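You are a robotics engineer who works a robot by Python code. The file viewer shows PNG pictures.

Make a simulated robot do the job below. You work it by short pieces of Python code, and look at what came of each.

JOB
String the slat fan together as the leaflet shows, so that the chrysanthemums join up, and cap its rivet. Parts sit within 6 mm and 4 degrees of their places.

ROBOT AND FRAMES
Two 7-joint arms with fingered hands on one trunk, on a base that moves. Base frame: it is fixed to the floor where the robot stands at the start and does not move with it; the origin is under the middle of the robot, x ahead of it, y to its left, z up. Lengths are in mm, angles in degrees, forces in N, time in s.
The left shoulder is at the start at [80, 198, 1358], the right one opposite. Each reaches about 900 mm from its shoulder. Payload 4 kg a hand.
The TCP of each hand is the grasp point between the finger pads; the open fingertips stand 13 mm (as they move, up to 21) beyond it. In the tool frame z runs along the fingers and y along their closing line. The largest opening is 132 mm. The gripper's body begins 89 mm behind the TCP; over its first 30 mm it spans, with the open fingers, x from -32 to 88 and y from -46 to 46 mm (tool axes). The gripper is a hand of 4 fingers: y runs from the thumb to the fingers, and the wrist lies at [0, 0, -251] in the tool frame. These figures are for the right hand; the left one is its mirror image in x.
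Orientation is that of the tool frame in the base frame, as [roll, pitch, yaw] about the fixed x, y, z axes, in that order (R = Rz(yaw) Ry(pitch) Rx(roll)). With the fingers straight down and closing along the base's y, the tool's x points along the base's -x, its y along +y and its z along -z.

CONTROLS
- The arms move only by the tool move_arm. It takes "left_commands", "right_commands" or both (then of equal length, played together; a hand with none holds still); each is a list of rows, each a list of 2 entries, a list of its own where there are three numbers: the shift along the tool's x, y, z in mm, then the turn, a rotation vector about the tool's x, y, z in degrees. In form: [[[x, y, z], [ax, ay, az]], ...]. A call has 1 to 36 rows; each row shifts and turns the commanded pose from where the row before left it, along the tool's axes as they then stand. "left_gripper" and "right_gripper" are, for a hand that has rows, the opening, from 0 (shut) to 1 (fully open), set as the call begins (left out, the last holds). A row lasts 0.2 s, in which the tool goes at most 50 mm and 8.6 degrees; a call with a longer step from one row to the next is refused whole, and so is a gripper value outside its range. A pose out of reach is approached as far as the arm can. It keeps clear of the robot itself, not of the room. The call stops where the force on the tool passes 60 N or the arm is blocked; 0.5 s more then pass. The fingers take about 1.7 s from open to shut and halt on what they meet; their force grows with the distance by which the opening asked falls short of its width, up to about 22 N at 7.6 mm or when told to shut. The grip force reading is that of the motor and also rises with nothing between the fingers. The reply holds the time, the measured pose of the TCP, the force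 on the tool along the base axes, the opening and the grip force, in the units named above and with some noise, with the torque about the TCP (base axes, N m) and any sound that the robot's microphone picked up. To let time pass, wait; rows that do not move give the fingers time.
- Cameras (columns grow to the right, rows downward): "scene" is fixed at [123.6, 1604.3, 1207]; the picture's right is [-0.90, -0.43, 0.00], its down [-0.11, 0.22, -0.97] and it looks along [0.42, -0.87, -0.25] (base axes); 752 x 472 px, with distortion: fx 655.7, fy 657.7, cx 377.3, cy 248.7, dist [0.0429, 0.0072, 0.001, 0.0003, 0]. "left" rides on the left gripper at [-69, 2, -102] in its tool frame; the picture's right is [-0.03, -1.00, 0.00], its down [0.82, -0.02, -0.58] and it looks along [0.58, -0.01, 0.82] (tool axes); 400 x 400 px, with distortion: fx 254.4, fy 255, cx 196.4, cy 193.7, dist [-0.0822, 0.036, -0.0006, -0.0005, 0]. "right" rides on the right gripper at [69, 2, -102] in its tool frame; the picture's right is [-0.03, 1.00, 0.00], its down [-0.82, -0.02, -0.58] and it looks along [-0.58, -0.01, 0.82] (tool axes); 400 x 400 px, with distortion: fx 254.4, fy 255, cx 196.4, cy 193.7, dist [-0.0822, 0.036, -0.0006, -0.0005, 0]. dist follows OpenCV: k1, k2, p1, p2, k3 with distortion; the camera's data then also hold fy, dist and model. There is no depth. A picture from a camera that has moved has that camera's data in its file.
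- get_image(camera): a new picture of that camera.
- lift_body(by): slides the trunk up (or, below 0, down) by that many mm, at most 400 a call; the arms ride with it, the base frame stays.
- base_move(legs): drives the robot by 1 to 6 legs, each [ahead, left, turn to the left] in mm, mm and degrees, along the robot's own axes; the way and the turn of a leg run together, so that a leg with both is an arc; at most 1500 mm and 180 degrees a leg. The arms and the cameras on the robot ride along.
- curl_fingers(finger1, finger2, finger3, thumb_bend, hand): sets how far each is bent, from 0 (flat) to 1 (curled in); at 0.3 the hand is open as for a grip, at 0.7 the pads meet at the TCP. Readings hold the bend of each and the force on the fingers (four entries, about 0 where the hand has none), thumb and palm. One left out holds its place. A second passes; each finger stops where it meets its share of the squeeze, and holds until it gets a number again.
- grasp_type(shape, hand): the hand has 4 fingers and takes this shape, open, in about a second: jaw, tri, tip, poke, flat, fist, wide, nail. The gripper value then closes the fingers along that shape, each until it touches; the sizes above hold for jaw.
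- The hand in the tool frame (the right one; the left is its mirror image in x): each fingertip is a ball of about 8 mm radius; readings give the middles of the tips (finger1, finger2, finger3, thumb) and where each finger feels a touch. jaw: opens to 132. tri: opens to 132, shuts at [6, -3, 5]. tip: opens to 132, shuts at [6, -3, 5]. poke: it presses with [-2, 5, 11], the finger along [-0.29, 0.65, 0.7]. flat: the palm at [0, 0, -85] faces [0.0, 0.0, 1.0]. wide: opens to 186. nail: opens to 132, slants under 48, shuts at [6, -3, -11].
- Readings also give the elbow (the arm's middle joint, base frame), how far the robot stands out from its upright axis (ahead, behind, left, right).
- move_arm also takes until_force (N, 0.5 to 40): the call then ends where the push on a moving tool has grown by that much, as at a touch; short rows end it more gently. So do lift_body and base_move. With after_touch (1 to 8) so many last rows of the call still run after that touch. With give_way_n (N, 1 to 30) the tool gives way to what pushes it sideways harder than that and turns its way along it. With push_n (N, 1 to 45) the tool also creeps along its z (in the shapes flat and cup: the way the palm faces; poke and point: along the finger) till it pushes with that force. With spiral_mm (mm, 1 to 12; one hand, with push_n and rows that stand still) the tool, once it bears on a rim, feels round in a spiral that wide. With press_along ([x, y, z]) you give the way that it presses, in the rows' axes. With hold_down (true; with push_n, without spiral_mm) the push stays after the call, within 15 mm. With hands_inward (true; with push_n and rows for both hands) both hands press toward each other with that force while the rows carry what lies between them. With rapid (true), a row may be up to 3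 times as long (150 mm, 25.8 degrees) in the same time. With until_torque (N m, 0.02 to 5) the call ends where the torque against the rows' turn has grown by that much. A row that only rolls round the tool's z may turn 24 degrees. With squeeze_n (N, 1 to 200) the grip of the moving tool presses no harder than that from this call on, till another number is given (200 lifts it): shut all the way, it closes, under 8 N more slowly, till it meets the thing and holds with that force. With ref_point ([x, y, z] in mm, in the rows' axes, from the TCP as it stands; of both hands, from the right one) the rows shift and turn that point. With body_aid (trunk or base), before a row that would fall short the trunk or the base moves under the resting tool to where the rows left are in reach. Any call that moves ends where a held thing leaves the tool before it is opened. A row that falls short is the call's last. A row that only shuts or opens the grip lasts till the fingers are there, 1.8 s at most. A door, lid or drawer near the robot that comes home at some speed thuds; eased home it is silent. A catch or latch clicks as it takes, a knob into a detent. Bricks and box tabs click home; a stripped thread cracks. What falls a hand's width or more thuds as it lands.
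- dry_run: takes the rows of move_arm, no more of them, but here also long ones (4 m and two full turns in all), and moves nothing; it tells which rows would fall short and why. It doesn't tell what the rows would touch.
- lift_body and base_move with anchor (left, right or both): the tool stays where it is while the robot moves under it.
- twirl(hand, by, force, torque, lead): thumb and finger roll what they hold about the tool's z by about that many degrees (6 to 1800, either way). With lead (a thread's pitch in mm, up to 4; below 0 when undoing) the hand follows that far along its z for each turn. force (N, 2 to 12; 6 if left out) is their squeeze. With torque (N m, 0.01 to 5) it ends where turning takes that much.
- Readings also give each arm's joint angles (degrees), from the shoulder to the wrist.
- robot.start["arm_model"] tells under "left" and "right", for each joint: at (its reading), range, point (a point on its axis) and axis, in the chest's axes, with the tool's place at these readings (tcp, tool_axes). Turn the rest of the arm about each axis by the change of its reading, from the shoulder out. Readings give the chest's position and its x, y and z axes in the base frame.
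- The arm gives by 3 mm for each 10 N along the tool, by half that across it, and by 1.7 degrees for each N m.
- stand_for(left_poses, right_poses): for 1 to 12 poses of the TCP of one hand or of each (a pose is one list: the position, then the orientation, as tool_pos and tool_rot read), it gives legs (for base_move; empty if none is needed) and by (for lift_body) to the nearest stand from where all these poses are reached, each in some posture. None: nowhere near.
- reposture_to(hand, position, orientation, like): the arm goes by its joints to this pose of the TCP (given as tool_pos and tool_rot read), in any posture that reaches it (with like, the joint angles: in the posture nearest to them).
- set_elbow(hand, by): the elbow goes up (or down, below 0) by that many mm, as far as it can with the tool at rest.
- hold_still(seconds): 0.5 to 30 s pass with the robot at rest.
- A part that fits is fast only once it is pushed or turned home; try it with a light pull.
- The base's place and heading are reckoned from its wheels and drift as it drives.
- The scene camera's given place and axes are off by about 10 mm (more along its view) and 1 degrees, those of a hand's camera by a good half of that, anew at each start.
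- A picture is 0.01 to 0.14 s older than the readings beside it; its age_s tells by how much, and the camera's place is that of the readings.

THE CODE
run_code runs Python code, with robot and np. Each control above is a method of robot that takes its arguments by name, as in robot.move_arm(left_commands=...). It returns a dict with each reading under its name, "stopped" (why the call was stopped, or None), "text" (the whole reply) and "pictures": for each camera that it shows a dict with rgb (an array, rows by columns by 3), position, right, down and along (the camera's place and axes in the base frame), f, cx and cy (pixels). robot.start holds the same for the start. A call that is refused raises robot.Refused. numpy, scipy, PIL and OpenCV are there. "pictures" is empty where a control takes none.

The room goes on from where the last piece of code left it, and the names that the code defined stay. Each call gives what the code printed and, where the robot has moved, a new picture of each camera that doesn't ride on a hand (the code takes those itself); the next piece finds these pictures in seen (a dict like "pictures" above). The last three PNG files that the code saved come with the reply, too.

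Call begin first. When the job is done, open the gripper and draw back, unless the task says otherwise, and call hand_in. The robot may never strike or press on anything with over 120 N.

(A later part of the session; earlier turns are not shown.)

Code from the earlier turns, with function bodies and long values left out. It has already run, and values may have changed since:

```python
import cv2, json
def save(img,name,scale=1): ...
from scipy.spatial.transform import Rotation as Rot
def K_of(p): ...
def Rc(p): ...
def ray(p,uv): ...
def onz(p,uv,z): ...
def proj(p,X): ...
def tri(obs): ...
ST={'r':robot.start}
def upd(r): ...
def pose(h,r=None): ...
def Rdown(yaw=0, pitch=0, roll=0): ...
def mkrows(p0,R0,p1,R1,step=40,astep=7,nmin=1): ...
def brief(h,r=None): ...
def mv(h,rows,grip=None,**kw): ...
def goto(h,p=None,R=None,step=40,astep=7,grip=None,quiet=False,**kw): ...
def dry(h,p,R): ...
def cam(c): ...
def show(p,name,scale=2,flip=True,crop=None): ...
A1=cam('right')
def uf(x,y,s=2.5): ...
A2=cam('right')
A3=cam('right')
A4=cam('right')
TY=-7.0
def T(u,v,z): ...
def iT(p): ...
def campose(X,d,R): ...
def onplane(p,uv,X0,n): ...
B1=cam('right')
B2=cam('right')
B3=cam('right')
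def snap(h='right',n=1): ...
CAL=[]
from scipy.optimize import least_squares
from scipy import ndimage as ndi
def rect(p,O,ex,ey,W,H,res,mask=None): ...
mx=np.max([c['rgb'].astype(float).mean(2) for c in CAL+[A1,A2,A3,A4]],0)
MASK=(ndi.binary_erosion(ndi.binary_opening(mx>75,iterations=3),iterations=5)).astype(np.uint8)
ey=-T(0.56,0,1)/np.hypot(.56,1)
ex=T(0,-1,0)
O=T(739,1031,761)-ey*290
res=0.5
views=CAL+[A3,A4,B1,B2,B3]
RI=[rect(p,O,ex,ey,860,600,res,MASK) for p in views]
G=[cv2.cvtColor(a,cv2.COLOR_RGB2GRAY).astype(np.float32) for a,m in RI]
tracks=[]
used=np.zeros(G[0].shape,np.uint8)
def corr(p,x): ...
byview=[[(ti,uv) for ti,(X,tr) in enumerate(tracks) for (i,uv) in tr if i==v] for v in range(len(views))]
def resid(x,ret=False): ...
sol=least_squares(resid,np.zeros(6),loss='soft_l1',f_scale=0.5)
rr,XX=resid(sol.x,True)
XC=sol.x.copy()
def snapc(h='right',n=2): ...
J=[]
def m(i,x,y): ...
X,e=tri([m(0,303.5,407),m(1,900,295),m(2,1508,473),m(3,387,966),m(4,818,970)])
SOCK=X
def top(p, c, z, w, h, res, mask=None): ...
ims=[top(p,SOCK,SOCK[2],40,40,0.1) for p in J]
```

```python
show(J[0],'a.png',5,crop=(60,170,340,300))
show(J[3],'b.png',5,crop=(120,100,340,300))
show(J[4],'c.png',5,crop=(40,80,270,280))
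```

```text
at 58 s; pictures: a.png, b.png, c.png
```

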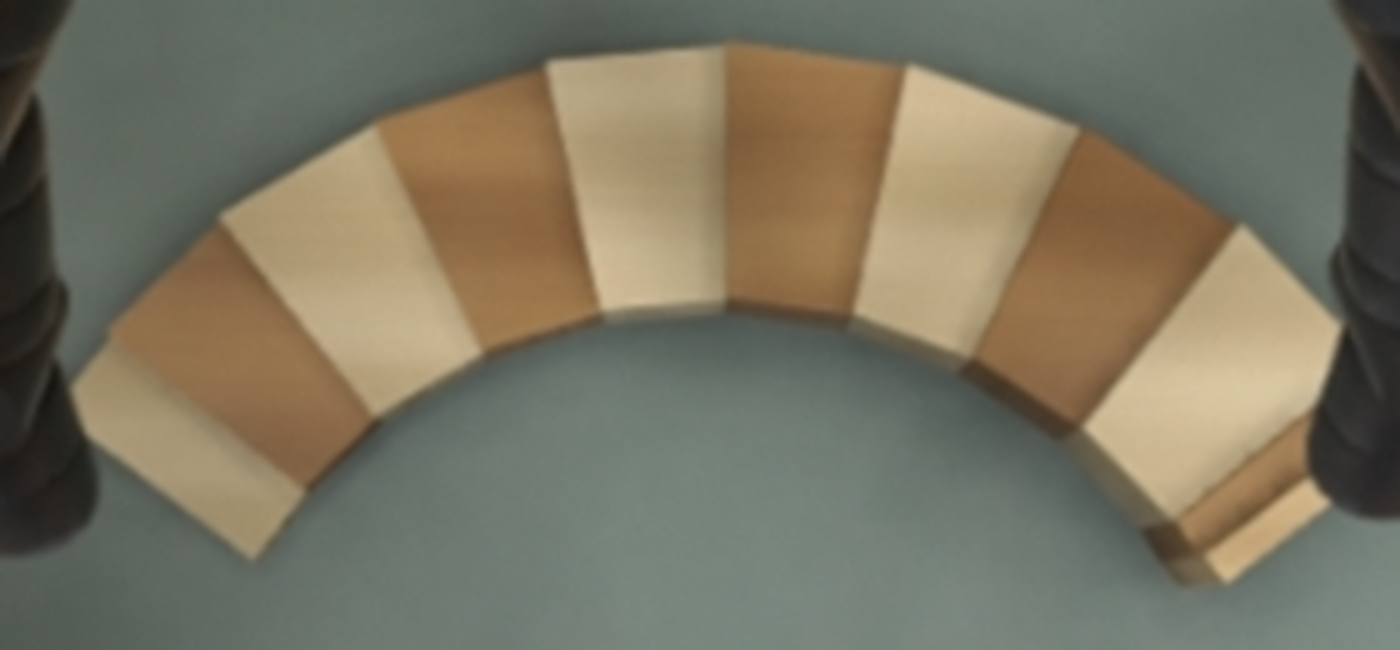

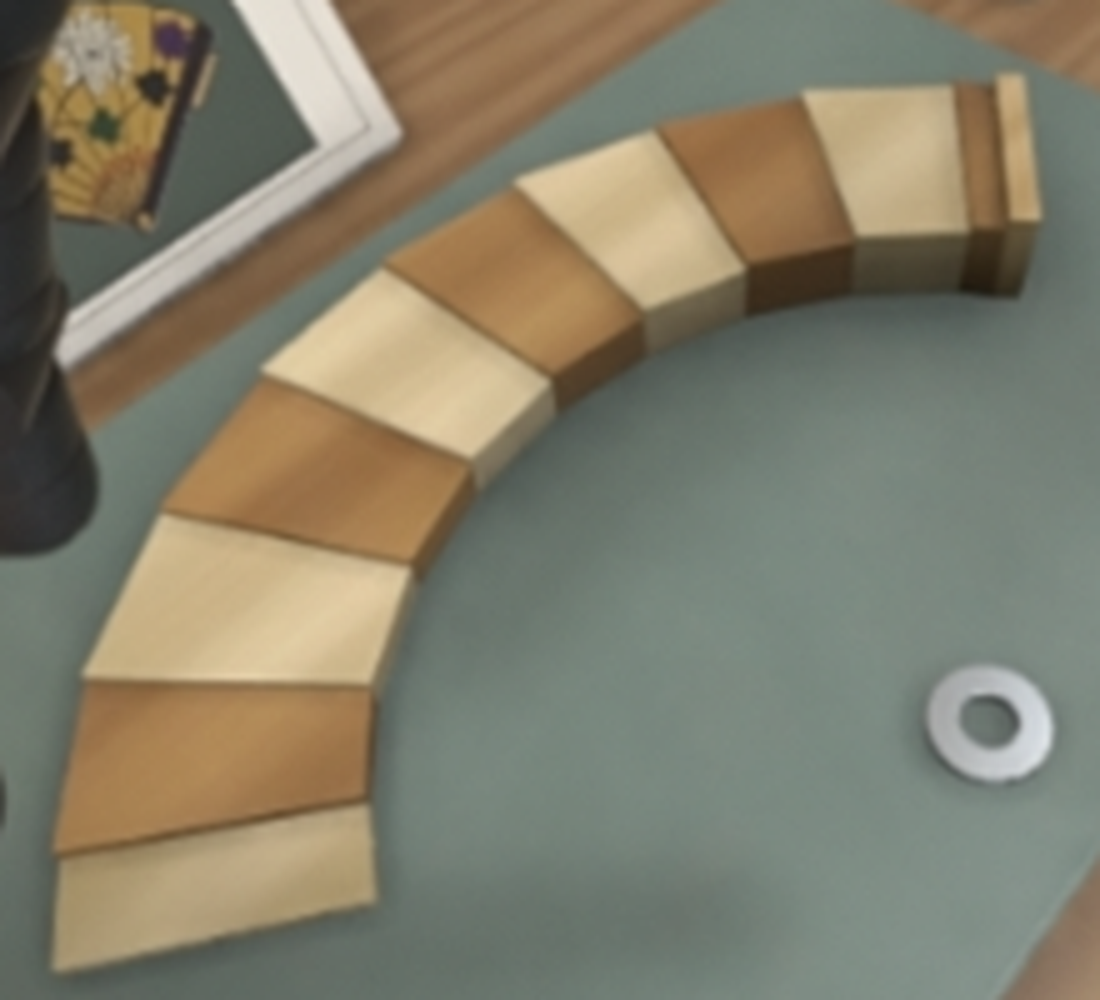

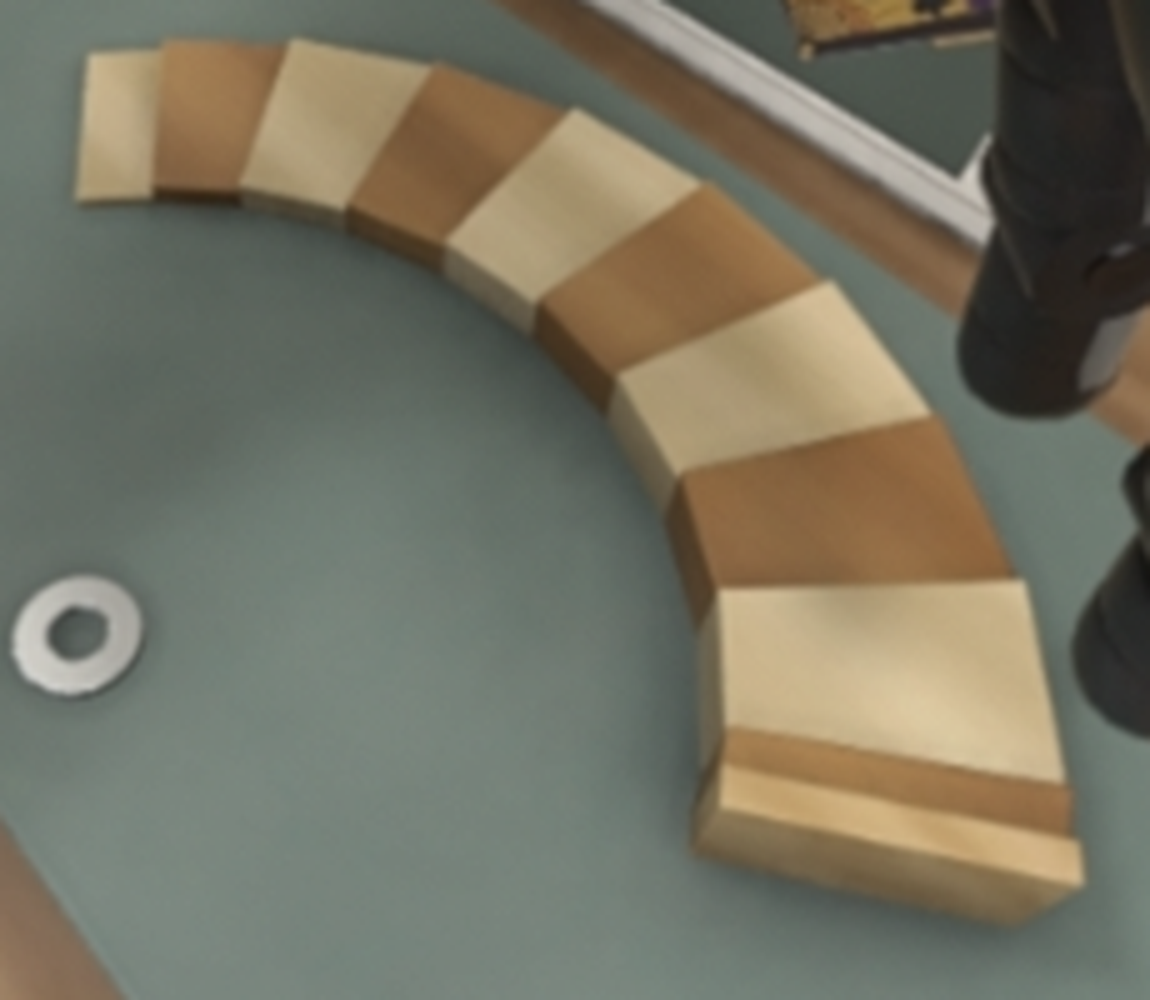

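```python
def ufc(xy,crop,s): return (crop[2]-0.5-xy[0]/s, crop[3]-0.5-xy[1]/s)
ca,cb,cc=(60,170,340,300),(120,100,340,300),(40,80,270,280)
# left-top corners of each step: inner, outer
inner=[((253,561),(376,902),(77,200)),((305,487),(369,798),(153,186)),((374,416),(372,684),(242,187)),((482,351),(411,562),(347,207)),((601,311),(470,459),(446,245)),((726,297),(551,376),(538,303)),((853,314),(645,309),(617,376)),((974,359),(746,264),(682,471)),((1084,428),(855,237),(718,589)),((1180,522),(968,228),(727,728)),((1205,555),(1009,221),(721,765)),((1228,582),(1041,219),(721,806))]
outer=[(None,(52,971),(89,52)),((108,333),(55,853),(163,40)),((220,216),(83,676),(292,39)),((377,123),(163,510),(435,62)),((546,61),(262,370),(573,108)),((727,41),(386,262),(706,182)),((906,63),(515,181),(830,280)),((1082,127),(657,127),(935,414)),((1242,224),(804,91),(1024,579)),(None,(953,83),(1071,787)),(None,(997,75),(1079,841)),(None,(1023,74),(1084,884))]
STEP=[]
for k,(a,b) in enumerate(zip(inner,outer)):
    o=[]
    for q in (a,b):
        X,e=tri([(p,ufc(xy,c,5)) for p,xy,c in zip((J[0],J[3],J[4]),q,(ca,cb,cc)) if xy]); o.append(iT(X)-iT(SOCK))
    STEP.append(o); d=o[1]-o[0]
    an=np.degrees(np.arctan2(d[1],d[0])); off=np.cross(d[:2]/np.linalg.norm(d[:2]),o[0][:2])
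    print(k,o[0],o[1],'r',np.hypot(*o[0][:2]).round(1),np.hypot(*o[1][:2]).round(1),'ang',np.degrees(np.arctan2(o[0][1],o[0][0])).round(1),np.degrees(np.arctan2(o[1][1],o[1][0])).round(1),'edge dir',an.round(1),'off',off.round(1))
```

```text
0 [ 70.6  104.69   0.34] [107.62 152.56   1.45] r 126.3 186.7 ang 56.0 54.8 edge dir 52.3 off 8.2
1 [86.54 91.67  3.62] [124.16 138.25   4.88] r 126.1 185.8 ang 46.6 48.1 edge dir 51.1 off -9.7
2 [102.79  74.67   5.59] [150.96 111.67   6.5 ] r 127.0 187.8 ang 36.0 36.5 edge dir 37.5 off -3.4
3 [116.94  49.4    7.62] [171.87  74.63   8.26] r 126.9 187.4 ang 22.9 23.5 edge dir 24.7 off -3.9
4 [125.34  22.     9.47] [184.76  34.33  10.66] r 127.3 187.9 ang 10.0 10.5 edge dir 11.7 off -3.9
5 [127.3   -6.86  11.11] [187.41  -8.52  12.69] r 127.5 187.6 ang -3.1 -2.6 edge dir -1.6 off -3.4
6 [121.99 -35.22  14.65] [180.99 -50.04  14.95] r 127.0 187.8 ang -16.1 -15.5 edge dir -14.1 off -4.4
7 [111.23 -61.7   16.71] [164.34 -89.5   16.86] r 127.2 187.1 ang -29.0 -28.6 edge dir -27.6 off -3.1
8 [ 94.48 -84.93  18.69] [ 140.12 -124.48   19.87] r 127.0 187.4 ang -42.0 -41.6 edge dir -40.9 off -2.3
9 [  73.04 -104.47   20.19] [ 109.48 -152.98   20.35] r 127.5 188.1 ang -55.0 -54.4 edge dir -53.1 off -4.4
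10 [  64.94 -108.46   24.16] [  99.22 -158.42   24.57] r 126.4 186.9 ang -59.1 -57.9 edge dir -55.5 off -7.8
11 [  58.84 -113.09   25.  ] [  93.36 -162.74   25.  ] r 127.5 187.6 ang -62.5 -60.2 edge dir -55.2 off -16.2
at 58 s; pictures: none, as the robot has not moved
```

```python
goto('right',T(520,600,930),Rdown(-7,0))
def base_uv():
    b=ST['r']['robot x, y, heading']; q=iT([b[0],b[1],0]); return np.array([q[0],q[1],b[2]-TY])
def drive(u,v):
    b=base_uv(); d=Rot.from_euler('z',-b[2],degrees=True).apply([u-b[0],v-b[1],0])
    r=upd(robot.base_move(legs=[[float(d[0]),float(d[1]),float(-b[2])]]))
    print('base',base_uv(),r['stopped']); return r
print(base_uv())
drive(90,330)
print(iT(pose('right')[0]),iT(pose('left')[0]))
p=snapc(); show(p,'r.png',2.5)
```

```text
right pos [589.8 532.3 928.5] rot [-180.    -0.3  173.1] F [-0.6  0.1  0.4] open 132.0 gf 0.1 stop None t 60.5
[ 49.02 770.01  -0.6 ]
base [ 95.09 335.79   0.  ] None
[565.11 173.16 929.8 ] [461.86 717.84 969.6 ]
at 64 s; pictures: scene, r.png
```

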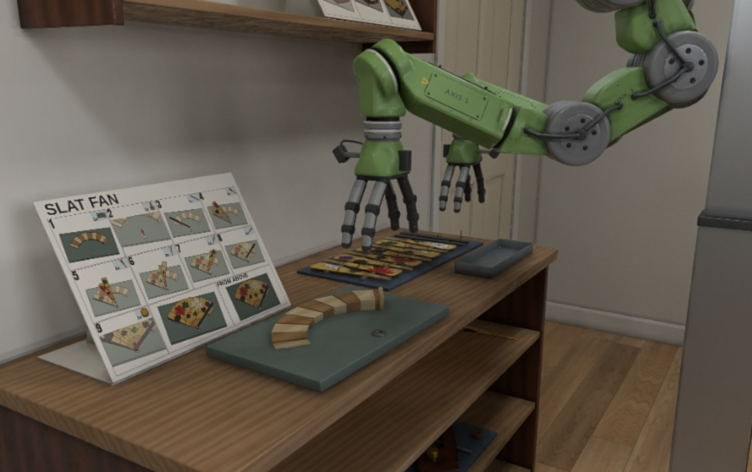

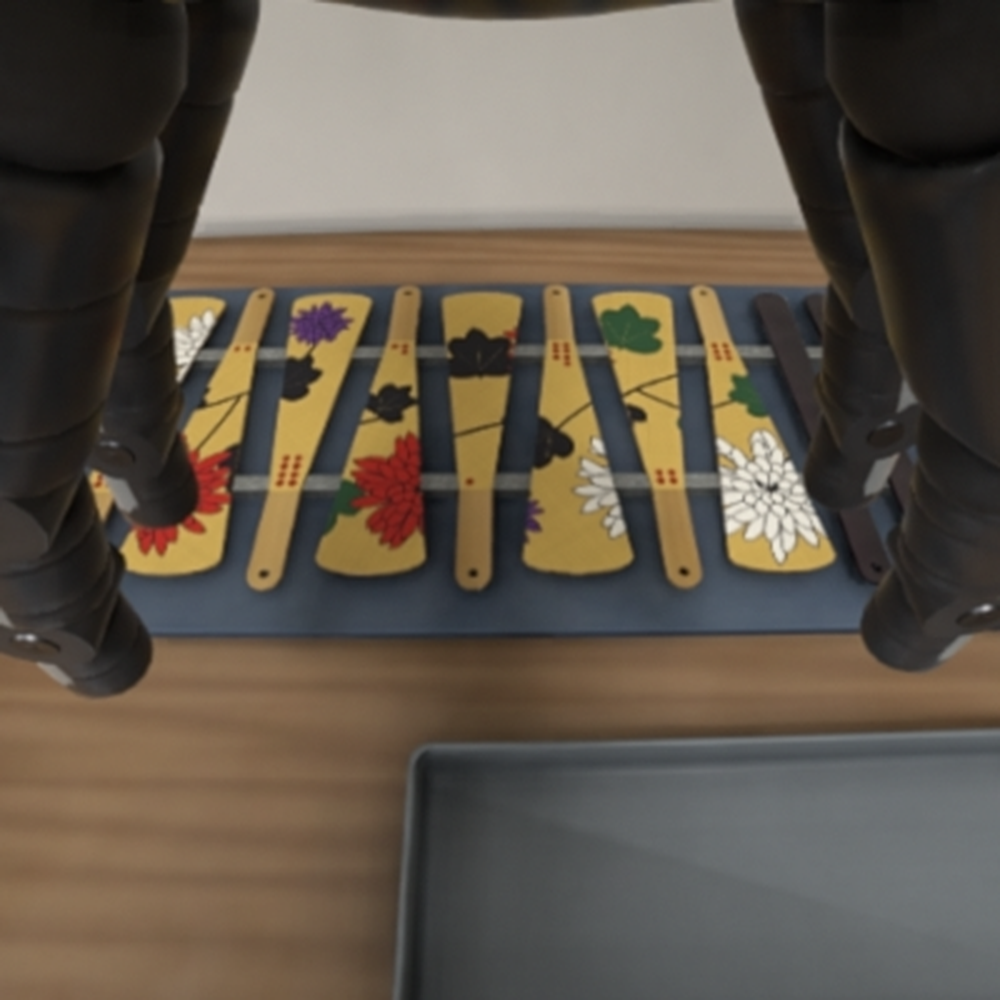

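```python
RL=pose('left')[1]
print(dry('left',T(330,790,1060),RL))
goto('left',T(330,790,1060),RL)
M=[]
for (X,yaw,pit,rol,d) in [(T(740,310,780),0,10,0,250),(T(740,190,780),0,10,0,250),(T(740,70,780),0,10,0,250),(T(720,-30,780),0,10,0,220),(T(720,-30,780),0,-20,0,230),(T(700,190,780),0,-20,0,250)]:
    R=Rdown(-7+yaw,pit,rol); p=campose(X,d,R)
    t=dry('right',p,R)
    tips=[iT(p+R.apply(q)) for q in [(18,74,5),(-18,74,5),(18,-74,5),(-18,-74,5)]]
    clr=min(q[2]-800 for q in tips)
    print(yaw,pit,rol,iT(p),round(clr),t[:250].split('\n')[0])
    if t.startswith('every') and clr>30:
        goto('right',p,R,quiet=True); M.append(snapc())
print(len(M))
save(np.vstack([np.hstack([c['rgb'][::-1,::-1] for c in (M*6)[i:i+3]]) for i in (0,3)]),'a.png',1.5)
```

```text
left hand would fall short: row 1, 2, 3 (row 1: the arm would meet the robot's body; short by 19.0 mm and 0.0 degrees; the last pose is in reach with the trunk moved by 50.0 mm; with body_aid the robot looks for a place from which the rows are in reach)
left fingertips at the last pose, as now bent (base frame): [[449.0, 814.0, 1056.0], [413.0, 818.0, 1056.0], [395.0, 671.0, 1055.0], [430.0, 667.0, 1055.0]]
left pos [520.1 673.3 991. ] rot [179.9   0.  172.9] F [-0.1  0.4 -0.2] open 132.0 gf 0.1 stop None t 65.4
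0 10 0 [683.36 311.   893.56] 86 every row is in reach
0 10 0 [683.36 191.   893.56] 86 every row is in reach
0 10 0 [683.36  71.   893.56] 86 every row is in reach
0 10 0 [676.18 -29.36 866.44] 58 every row is in reach
0 -20 0 [630.61 -29.24 838.64] 28 every row is in reach
0 -20 0 [594.17 191.   850.03] 39 every row is in reach
5
at 76 s; pictures: scene, a.png
```

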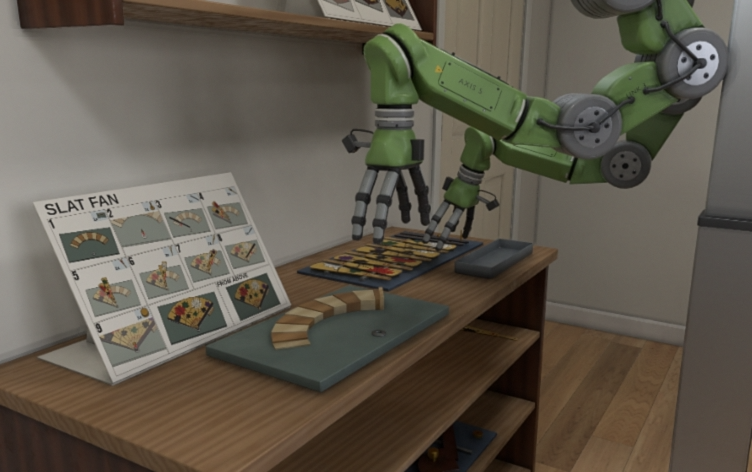

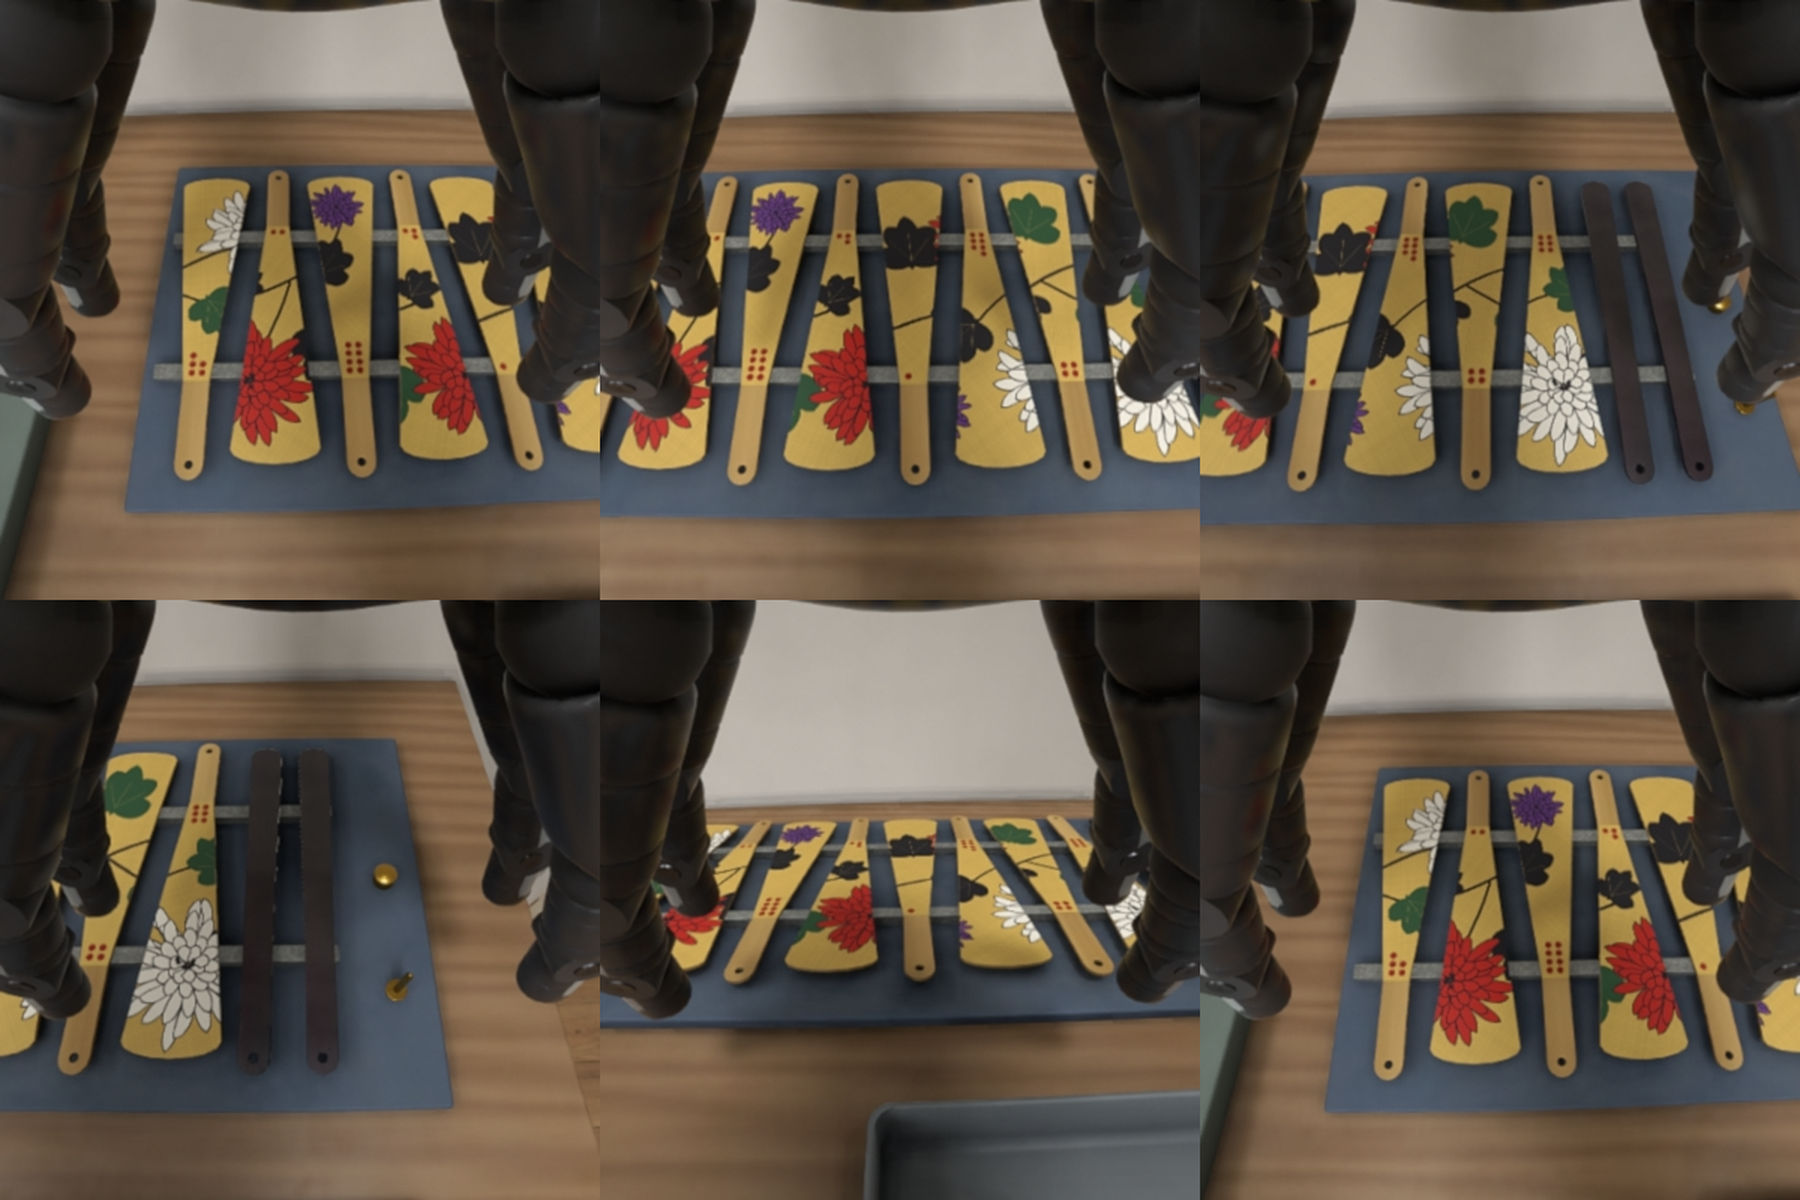

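```python
def m(i,x,y): return (M[i],uf(x-600*(i%3),y-600*(i//3),1.5))
for n,o in [('h8',[m(0,361.5,461.5),m(1,741.5,468.5),m(4,738.5,971)]),('h1',[m(0,529,455),m(1,915,469),m(2,1301,474),m(4,919,968)]),('h4',[m(1,1087,464),m(2,1475,474),m(3,73,1057),m(4,1098,962)]),('h3',[m(0,399.5,177),m(1,848,181),m(4,861,821)]),('h6',[m(2,1540,183),m(3,209,751)]),('g1',[m(2,1639,469),m(3,254,1057)]),('g2',[m(2,1699,466),m(3,323,1057)]),('cap',[m(2,1719,303),m(3,385,874)]),('rivbase',[m(2,1745,406),m(3,396,992)])]:
    X,e=tri(o);print(n,iT(X),np.array(e))
MASK2=(ndi.binary_erosion(ndi.binary_opening(mx>75,iterations=3),iterations=2)).astype(np.uint8)
acc=0;wt=0
for p in M[:4]:
    im,k=top(p,T(750,150,0),778,560,280,0.3333,MASK2)
    v=iT(p['position'])[1]; vv=430-np.arange(im.shape[1])*0.3333
    w=k*np.exp(-((vv-v)/25)**2)[None,:]+1e-30*k
    acc=acc+im*w[...,None];wt=wt+w
TOPM=(acc/(wt[...,None]+1e-60)).astype(np.uint8)
save(TOPM,'a.png')
```

```text
h8 [646.58 281.99 775.69] [0.89 0.38 0.95]
h1 [645.32 184.3  776.76] [0.87 0.08 0.88 0.98]
h4 [643.31  87.29 778.67] [1.77 0.46 1.78 0.99]
h3 [858.95 230.46 776.27] [0.16 0.23 0.14]
h6 [850.01  36.45 781.91] [0.12 0.14]
g1 [642.18  -3.94 779.05] [0.47 0.49]
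g2 [641.73 -38.04 779.72] [0.79 0.85]
cap [746.18 -80.93 775.27] [0.82 0.92]
rivbase [675.12 -80.15 770.96] [0.66 0.72]
at 76 s; pictures: a.png
```

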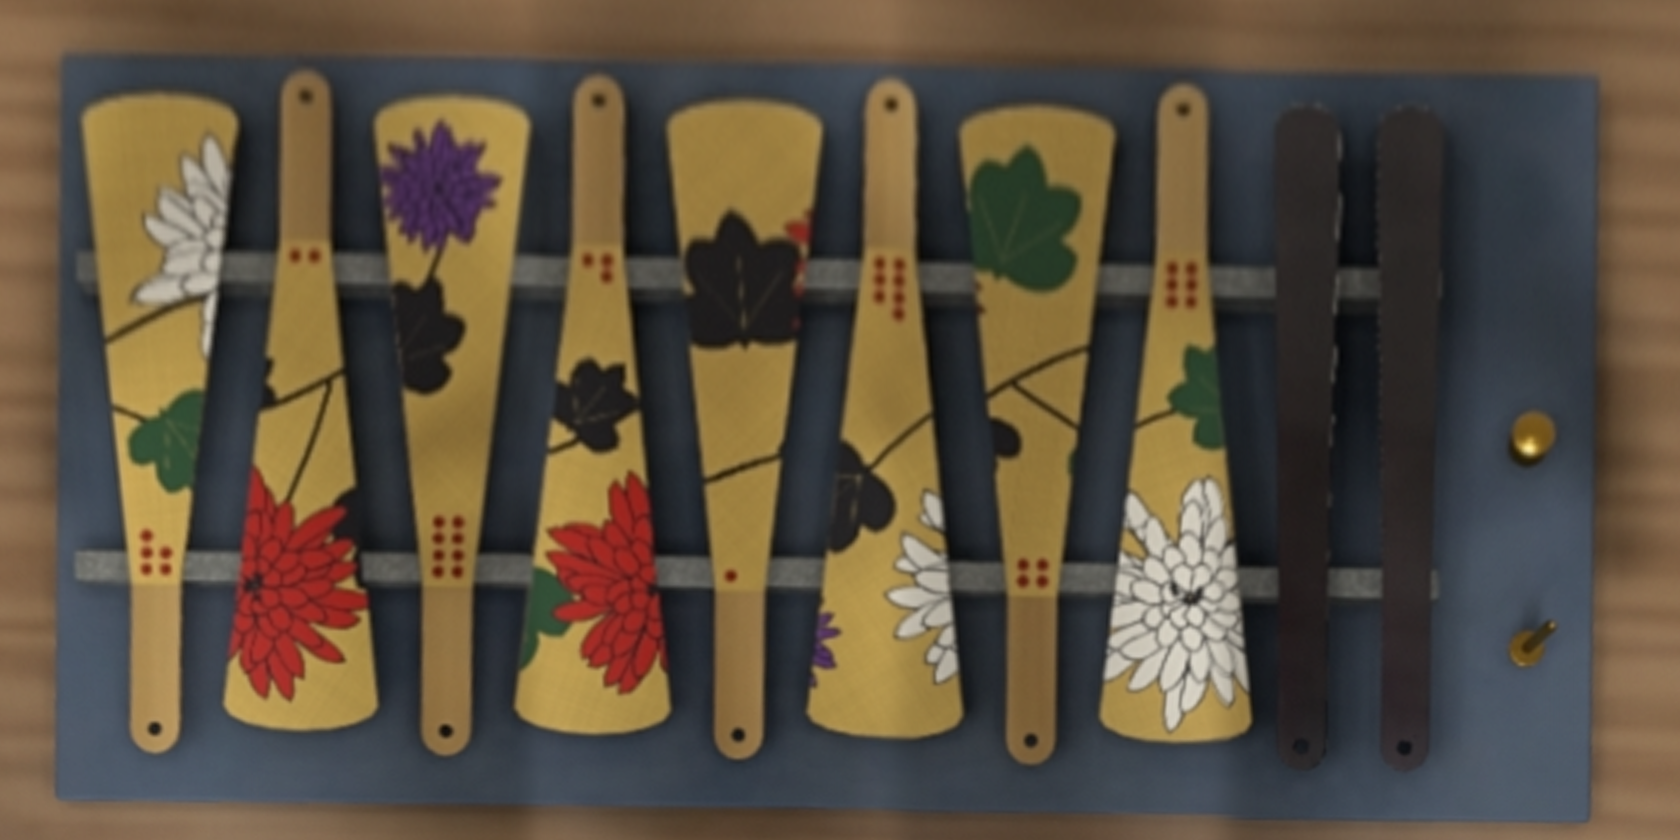

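```python
goto('right',T(600,0,900),Rdown(-7,0))
ims=[]
def hold(h,n=1,grip=None,**kw): return mv(h,[[[0,0,0],[0,0,0]]]*n,grip,**kw)
def fing(h='right'):
    r=ST['r'];print('shape',r[h+'_shape'],'open',r[h+'_opening'],'bend',r[h+'_bend'],'tips',r[h+'_fingertips'],'ff',r[h+'_finger forces'],'gf',r[h+'_gripper_force'])
for sh,gs in [('jaw',[0.17,0]),('tip',[0.1,0]),('nail',[0.15,0])]:
    upd(robot.grasp_type(shape=sh,hand='right'))
    for g in gs:
        hold('right',1,g); p=snapc(n=1); fing(); ims.append(p['rgb'][::-1,::-1])
save(np.vstack([np.hstack(ims[0::2]),np.hstack(ims[1::2])]),'a.png',1.5)
print(ST['r']['text'])
```

```text
right pos [594.5 -72.8 903.1] rot [-179.9    0.   172.9] F [-0.3  0.  -0.3] open 132.0 gf 0.0 stop None t 77.3
shape jaw open 24.0 bend [0.63, 0.63, 0.63, 0.62] tips [[17.9, 19.0, 5.3], [-18.1, 18.6, 4.8], [-17.1, -18.7, 4.2], [17.3, -19.0, 5.2]] ff [0.0, 0.0, 0.1, 0.1, 0.0, 0.0] gf 0.1
shape jaw open 0.0 bend [0.71, 0.71, 0.71, 0.7] tips [[18.3, 4.7, 4.6], [-18.3, 5.0, 4.8], [-17.9, -5.2, 5.7], [17.8, -5.5, 5.3]] ff [0.0, 0.0, 0.0, 0.0, 0.1, 0.1] gf 22.2
shape tip open 12.6 bend [0.66, 0.66, 0.66, 0.66] tips [[17.9, 14.6, 4.9], [-18.1, 13.9, 5.3], [-18.2, -13.9, 4.8], [17.9, -14.8, 5.6]] ff [0.0, 0.1, 0.1, 0.1, 0.0, 0.1] gf 0.0
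shape tip open 0.0 bend [0.71, 0.71, 0.71, 0.7] tips [[18.0, 5.9, 4.9], [-17.6, 4.5, 5.4], [-17.5, -4.1, 4.6], [18.3, -4.1, 4.5]] ff [0.0, 0.0, 0.0, 0.0, 0.0, 0.0] gf 22.1
shape nail open 19.5 bend [0.7, 0.7, 0.7, 0.54] tips [[17.0, 17.8, -10.4], [-17.8, 17.4, -10.7], [-17.5, -18.4, -11.0], [18.1, -17.6, -10.6]] ff [0.0, 0.0, 0.1, 0.0, 0.0, 0.0] gf 0.0
shape nail open 0.1 bend [0.76, 0.76, 0.76, 0.86] tips [[18.0, 4.1, -11.5], [-18.5, 3.8, -11.6], [-17.4, -5.9, -12.1], [18.5, -5.6, -11.7]] ff [0.1, 0.0, 0.0, 0.0, 0.1, 0.0] gf 21.5
time: 95.0
left_tool_pos: [518.6, 672.8, 990.4]
left_tool_rot: [179.9, 0.0, 172.9]
left_wrist_force: [-0.5, 0.6, -0.7]
left_mean force: [-0.21, -0.21, -0.07]
left_torque: [-0.01, -0.02, 0.0]
left_opening: 132.0
left_gripper_force: 0.0
left_shape: jaw
left_bend: [0.3, 0.3, 0.3, 0.3]
left_finger forces: [0.0, 0.0, 0.0, 0.1, 0.0, 0.1]
left_fingertips: [[-18.0, 74.0, 5.8], [18.0, 73.4, 4.8], [18.4, -73.2, 5.0], [-17.6, -74.4, 5.7]]
left_joint angles: [37.2, -41.9, 88.1, 69.4, 66.2, -155.2, 118.9]
left_elbow: [265.6, 524.2, 1142.6]
right_tool_pos: [595.0, -72.8, 902.9]
right_tool_rot: [-179.9, 0.2, 172.9]
right_wrist_force: [0.0, 0.2, 0.8]
right_mean force: [-0.03, -0.16, 0.53]
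right_torque: [0.03, -0.03, 0.0]
right_opening: 0.1
right_gripper_force: 21.5
right_shape: nail
right_bend: [0.76, 0.76, 0.76, 0.86]
right_finger forces: [0.1, 0.0, 0.0, 0.0, 0.1, 0.0]
right_fingertips: [[18.0, 4.1, -11.5], [-18.5, 3.8, -11.6], [-17.4, -5.9, -12.1], [18.5, -5.6, -11.7]]
right_joint angles: [18.3, 1.0, 43.2, 64.1, 127.5, 138.2, 19.3]
right_elbow: [321.6, 55.8, 1094.1]
trunk travel left (down, up): [-768.0, 72.0]
robot x, y, heading: [135.3, 321.4, -7.0]
stands out: [563.0, 275.0, 478.0, 399.0]
chest position: [134.4, 323.3, 1358.8]
chest axes: [[0.9925, -0.1222, -0.0017], [0.1222, 0.9925, 0.0], [0.0017, -0.0002, 1.0]]
at 95 s; pictures: scene, a.png
```

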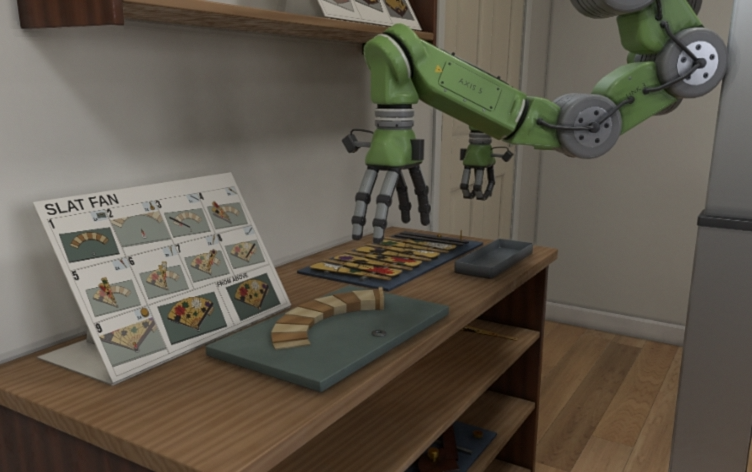

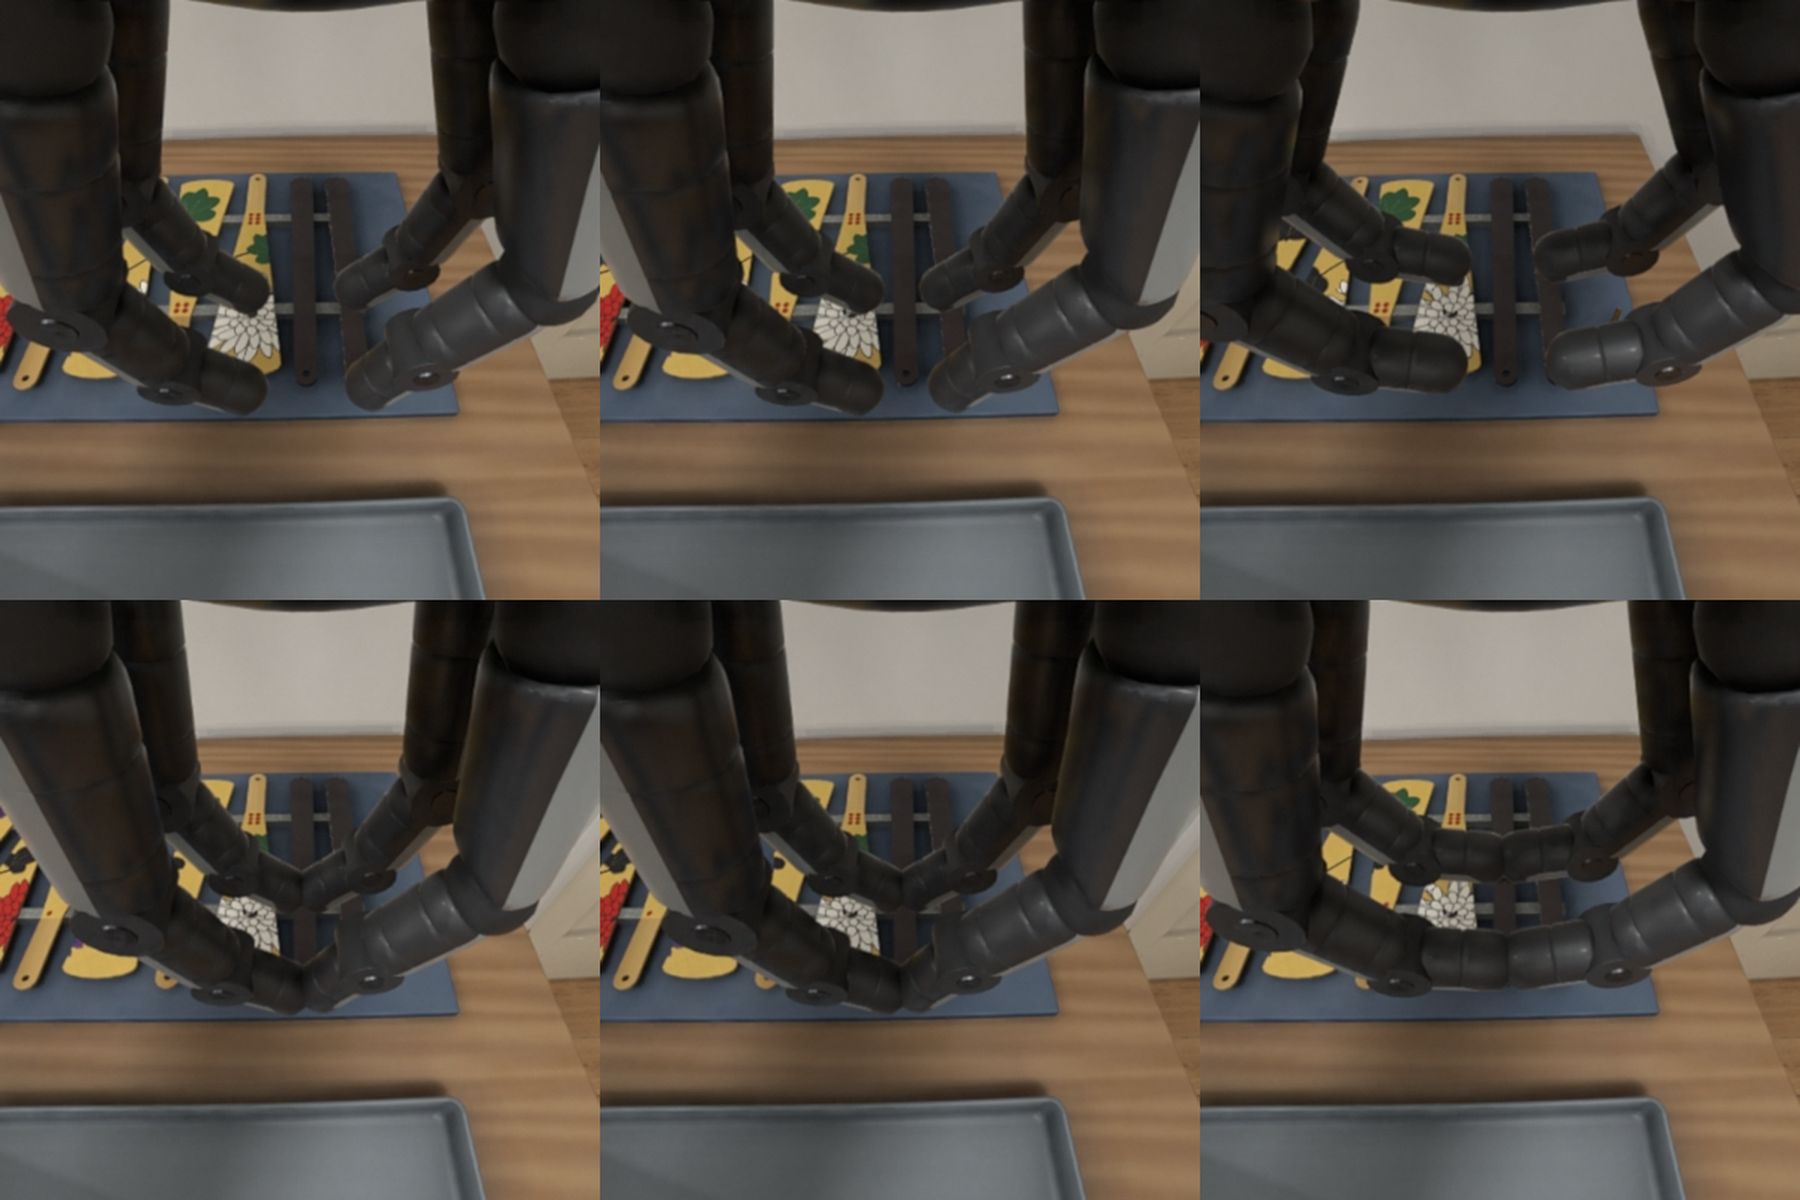

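```python
upd(robot.grasp_type(shape='jaw',hand='right')); hold('right',1,1.0)
V=[]
for (X,yaw,pit,rol,d) in [(T(700,-80,780),0,0,0,190),(T(700,-80,780),0,-25,0,220),(T(710,-80,780),-45,-5,0,195),(T(710,-80,780),45,-5,0,195)]:
    R=Rdown(-7+yaw,pit,rol); p=campose(X,d,R)
    t=dry('right',p,R)
    tips=[iT(p+R.apply(q)) for q in [(18,74,5),(-18,74,5),(18,-74,5),(-18,-74,5)]]
    clr=min(q[2]-790 for q in tips)
    print(yaw,pit,rol,iT(p),round(clr),t[:250].split('\n')[0])
    if t.startswith('every') and clr>18:
        goto('right',p,R,quiet=True); V.append(snapc(n=3))
save(np.vstack([np.hstack([c['rgb'][::-1,::-1][100:300,100:300] for c in (V*6)[i:i+2]]) for i in (0,2)]),'a.png',4)
```

```text
0 0 0 [659.18 -79.72 833.04] 38 every row is in reach
0 -25 0 [614.53 -79.36 825.68] 24 every row is in reach
right pos [ 645.6 -160.6  834.3] rot [179.9   0.1 172.8] F [0.2 0.4 0.7] open 131.8 gf 0.1 stop stopped in row 1 (left hand): the arm was blocked (arm near the robot's body); the commanded pose is now the measured one t 99.0
-45 -5 0 [675.93 -45.45 833.09] 37 every row is in reach
45 -5 0 [ 675.45 -114.07  833.09] 37 every row is in reach
at 105 s; pictures: scene, a.png
```

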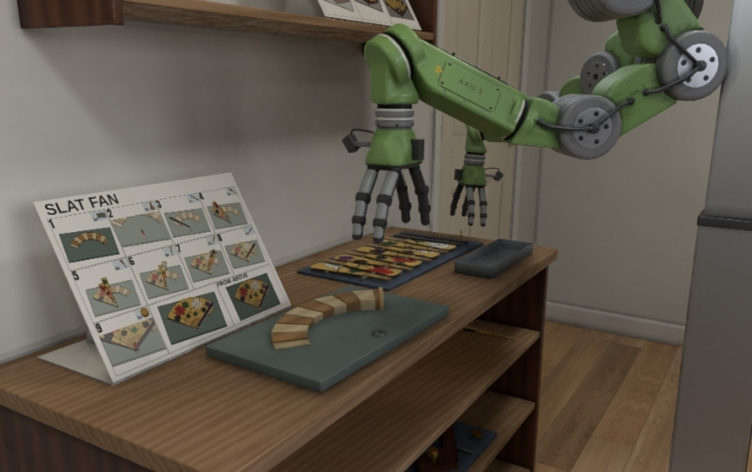

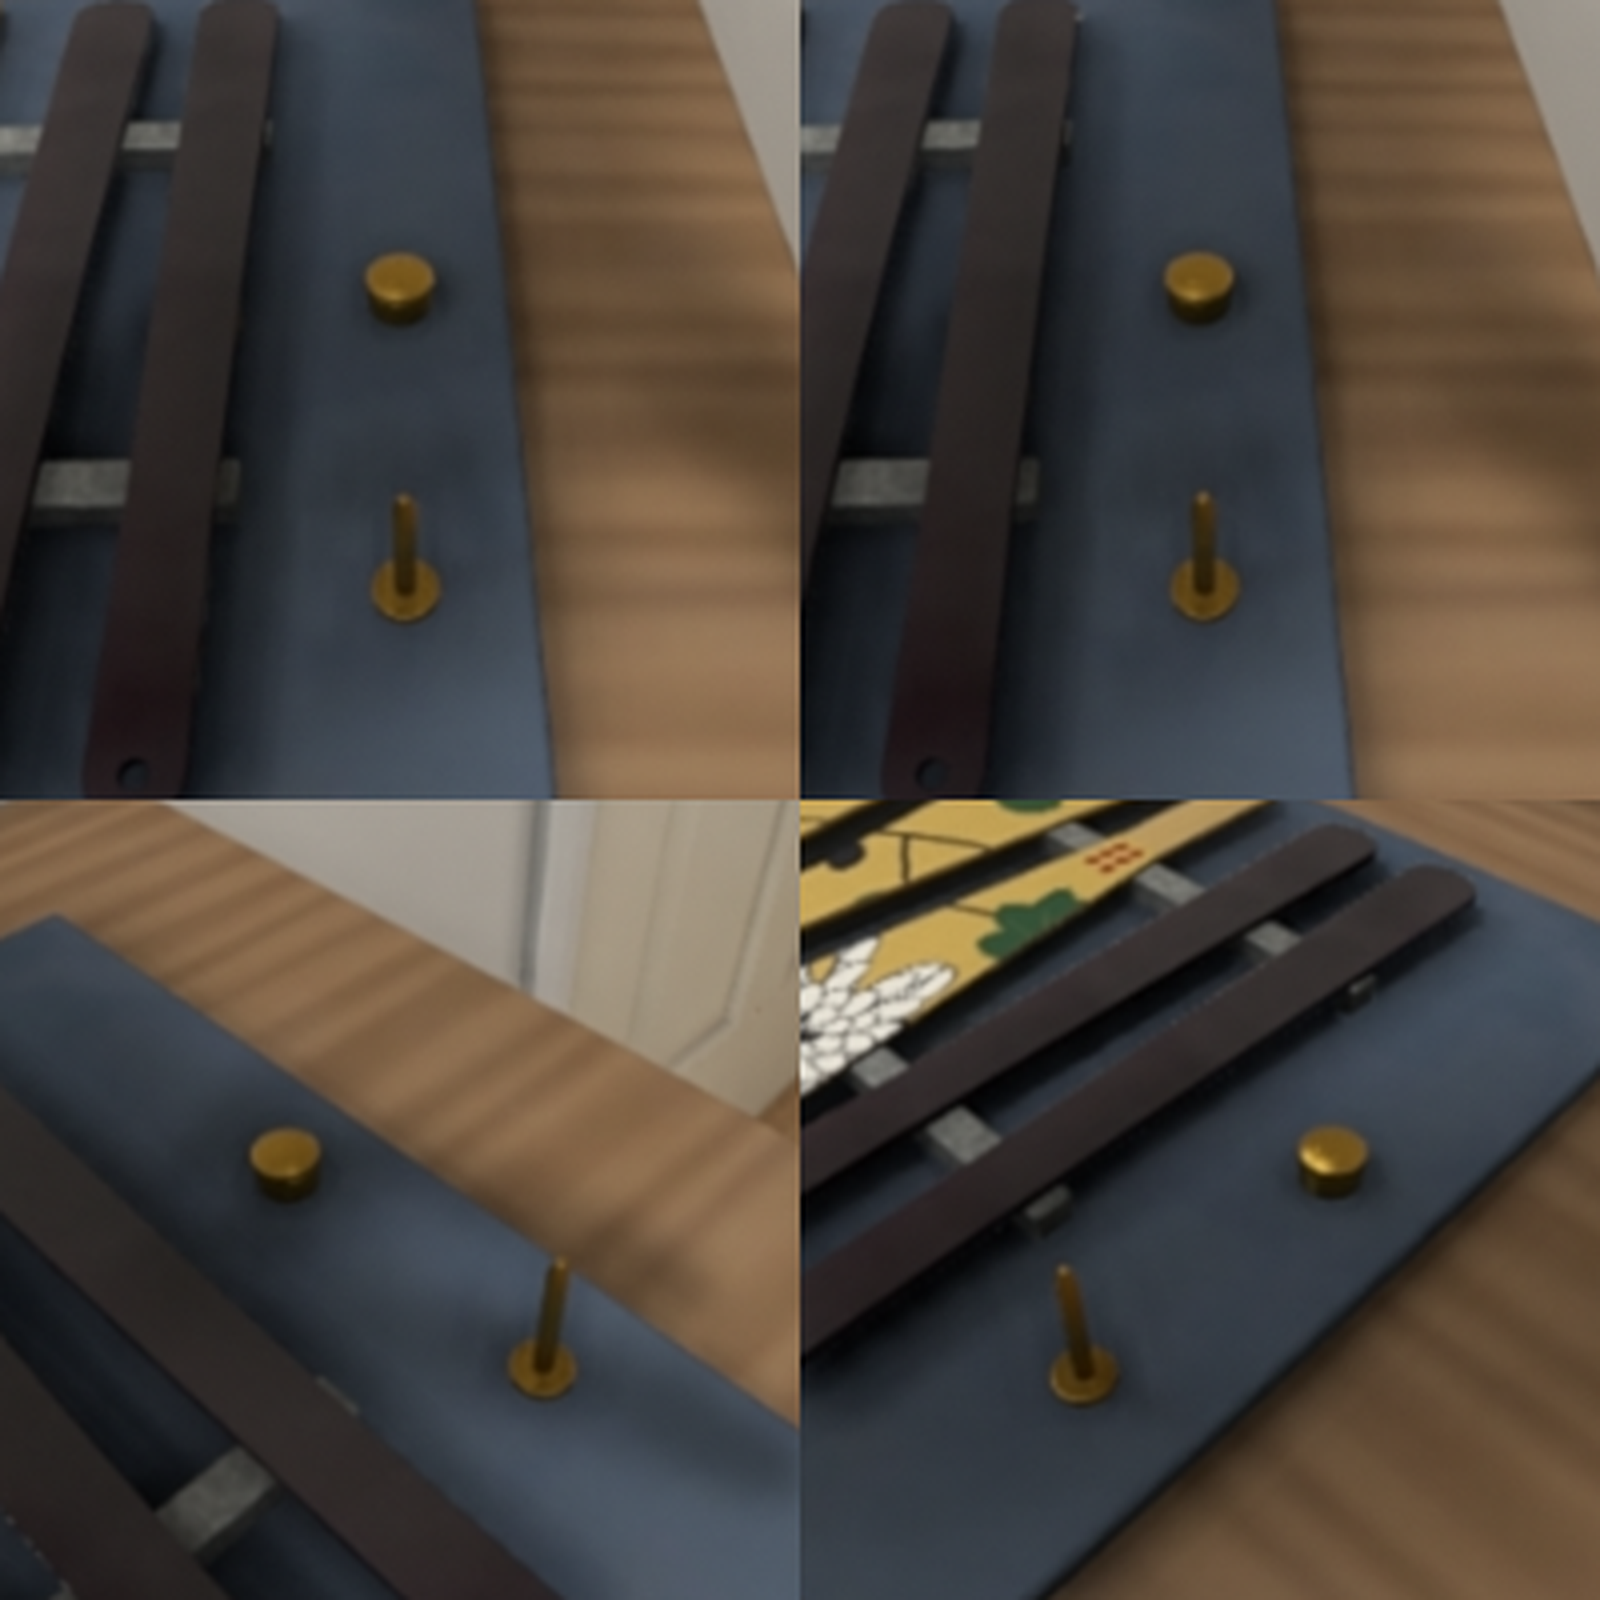

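```python
b=base_uv()
pl=T(b[0]+330,b[1]+560,965)
t=dry('left',pl,RL);print(t)
if t.startswith('every'): goto('left',pl,RL)
def v(i,x,y): return (V[i],(299.5-(x-800*(i%2))/4,299.5-(y-800*(i//2))/4))
for n,o in [('tip',[v(0,403,498),v(2,560,1262),v(3,1064,1269)]),('head',[v(0,406,588),v(2,543,1366),v(3,1084,1373)]),('captop',[v(0,400,279),v(2,285,1153),v(3,1332,1151)])]:
    X,e=tri(o);print(n,iT(X),np.array(e)); globals()['P_'+n]=X
ims=[]
for c in (P_head,P_captop):
  for p in (V[0],V[2],V[3]):
    d=c-np.array(p['position']);d[2]=0;d/=np.linalg.norm(d);ex=np.array([d[1],-d[0],0])
    ims.append(rect(p,np.array([c[0],c[1],805])-ex*20,ex,[0,0,-1],400,500,0.1))
save(np.vstack([np.hstack(ims[:3]),np.hstack(ims[3:])]),'a.png')
```

```text
every row is in reach
left fingertips at the last pose, as now bent (base frame): [[559.0, 910.0, 959.0], [523.0, 914.0, 959.0], [504.0, 767.0, 959.0], [540.0, 763.0, 959.0]]
left pos [531.7 838.8 962.6] rot [179.9  -0.1 173. ] F [0.2 1.  0.5] open 132.0 gf 0.1 stop None t 107.6
tip [676.18 -80.18 799.12] [1.36 0.86 0.54]
head [676.05 -80.4  768.61] [1.16 0.82 0.44]
captop [746.95 -81.05 774.11] [1.27 0.75 0.56]
at 108 s; pictures: scene, a.png
```

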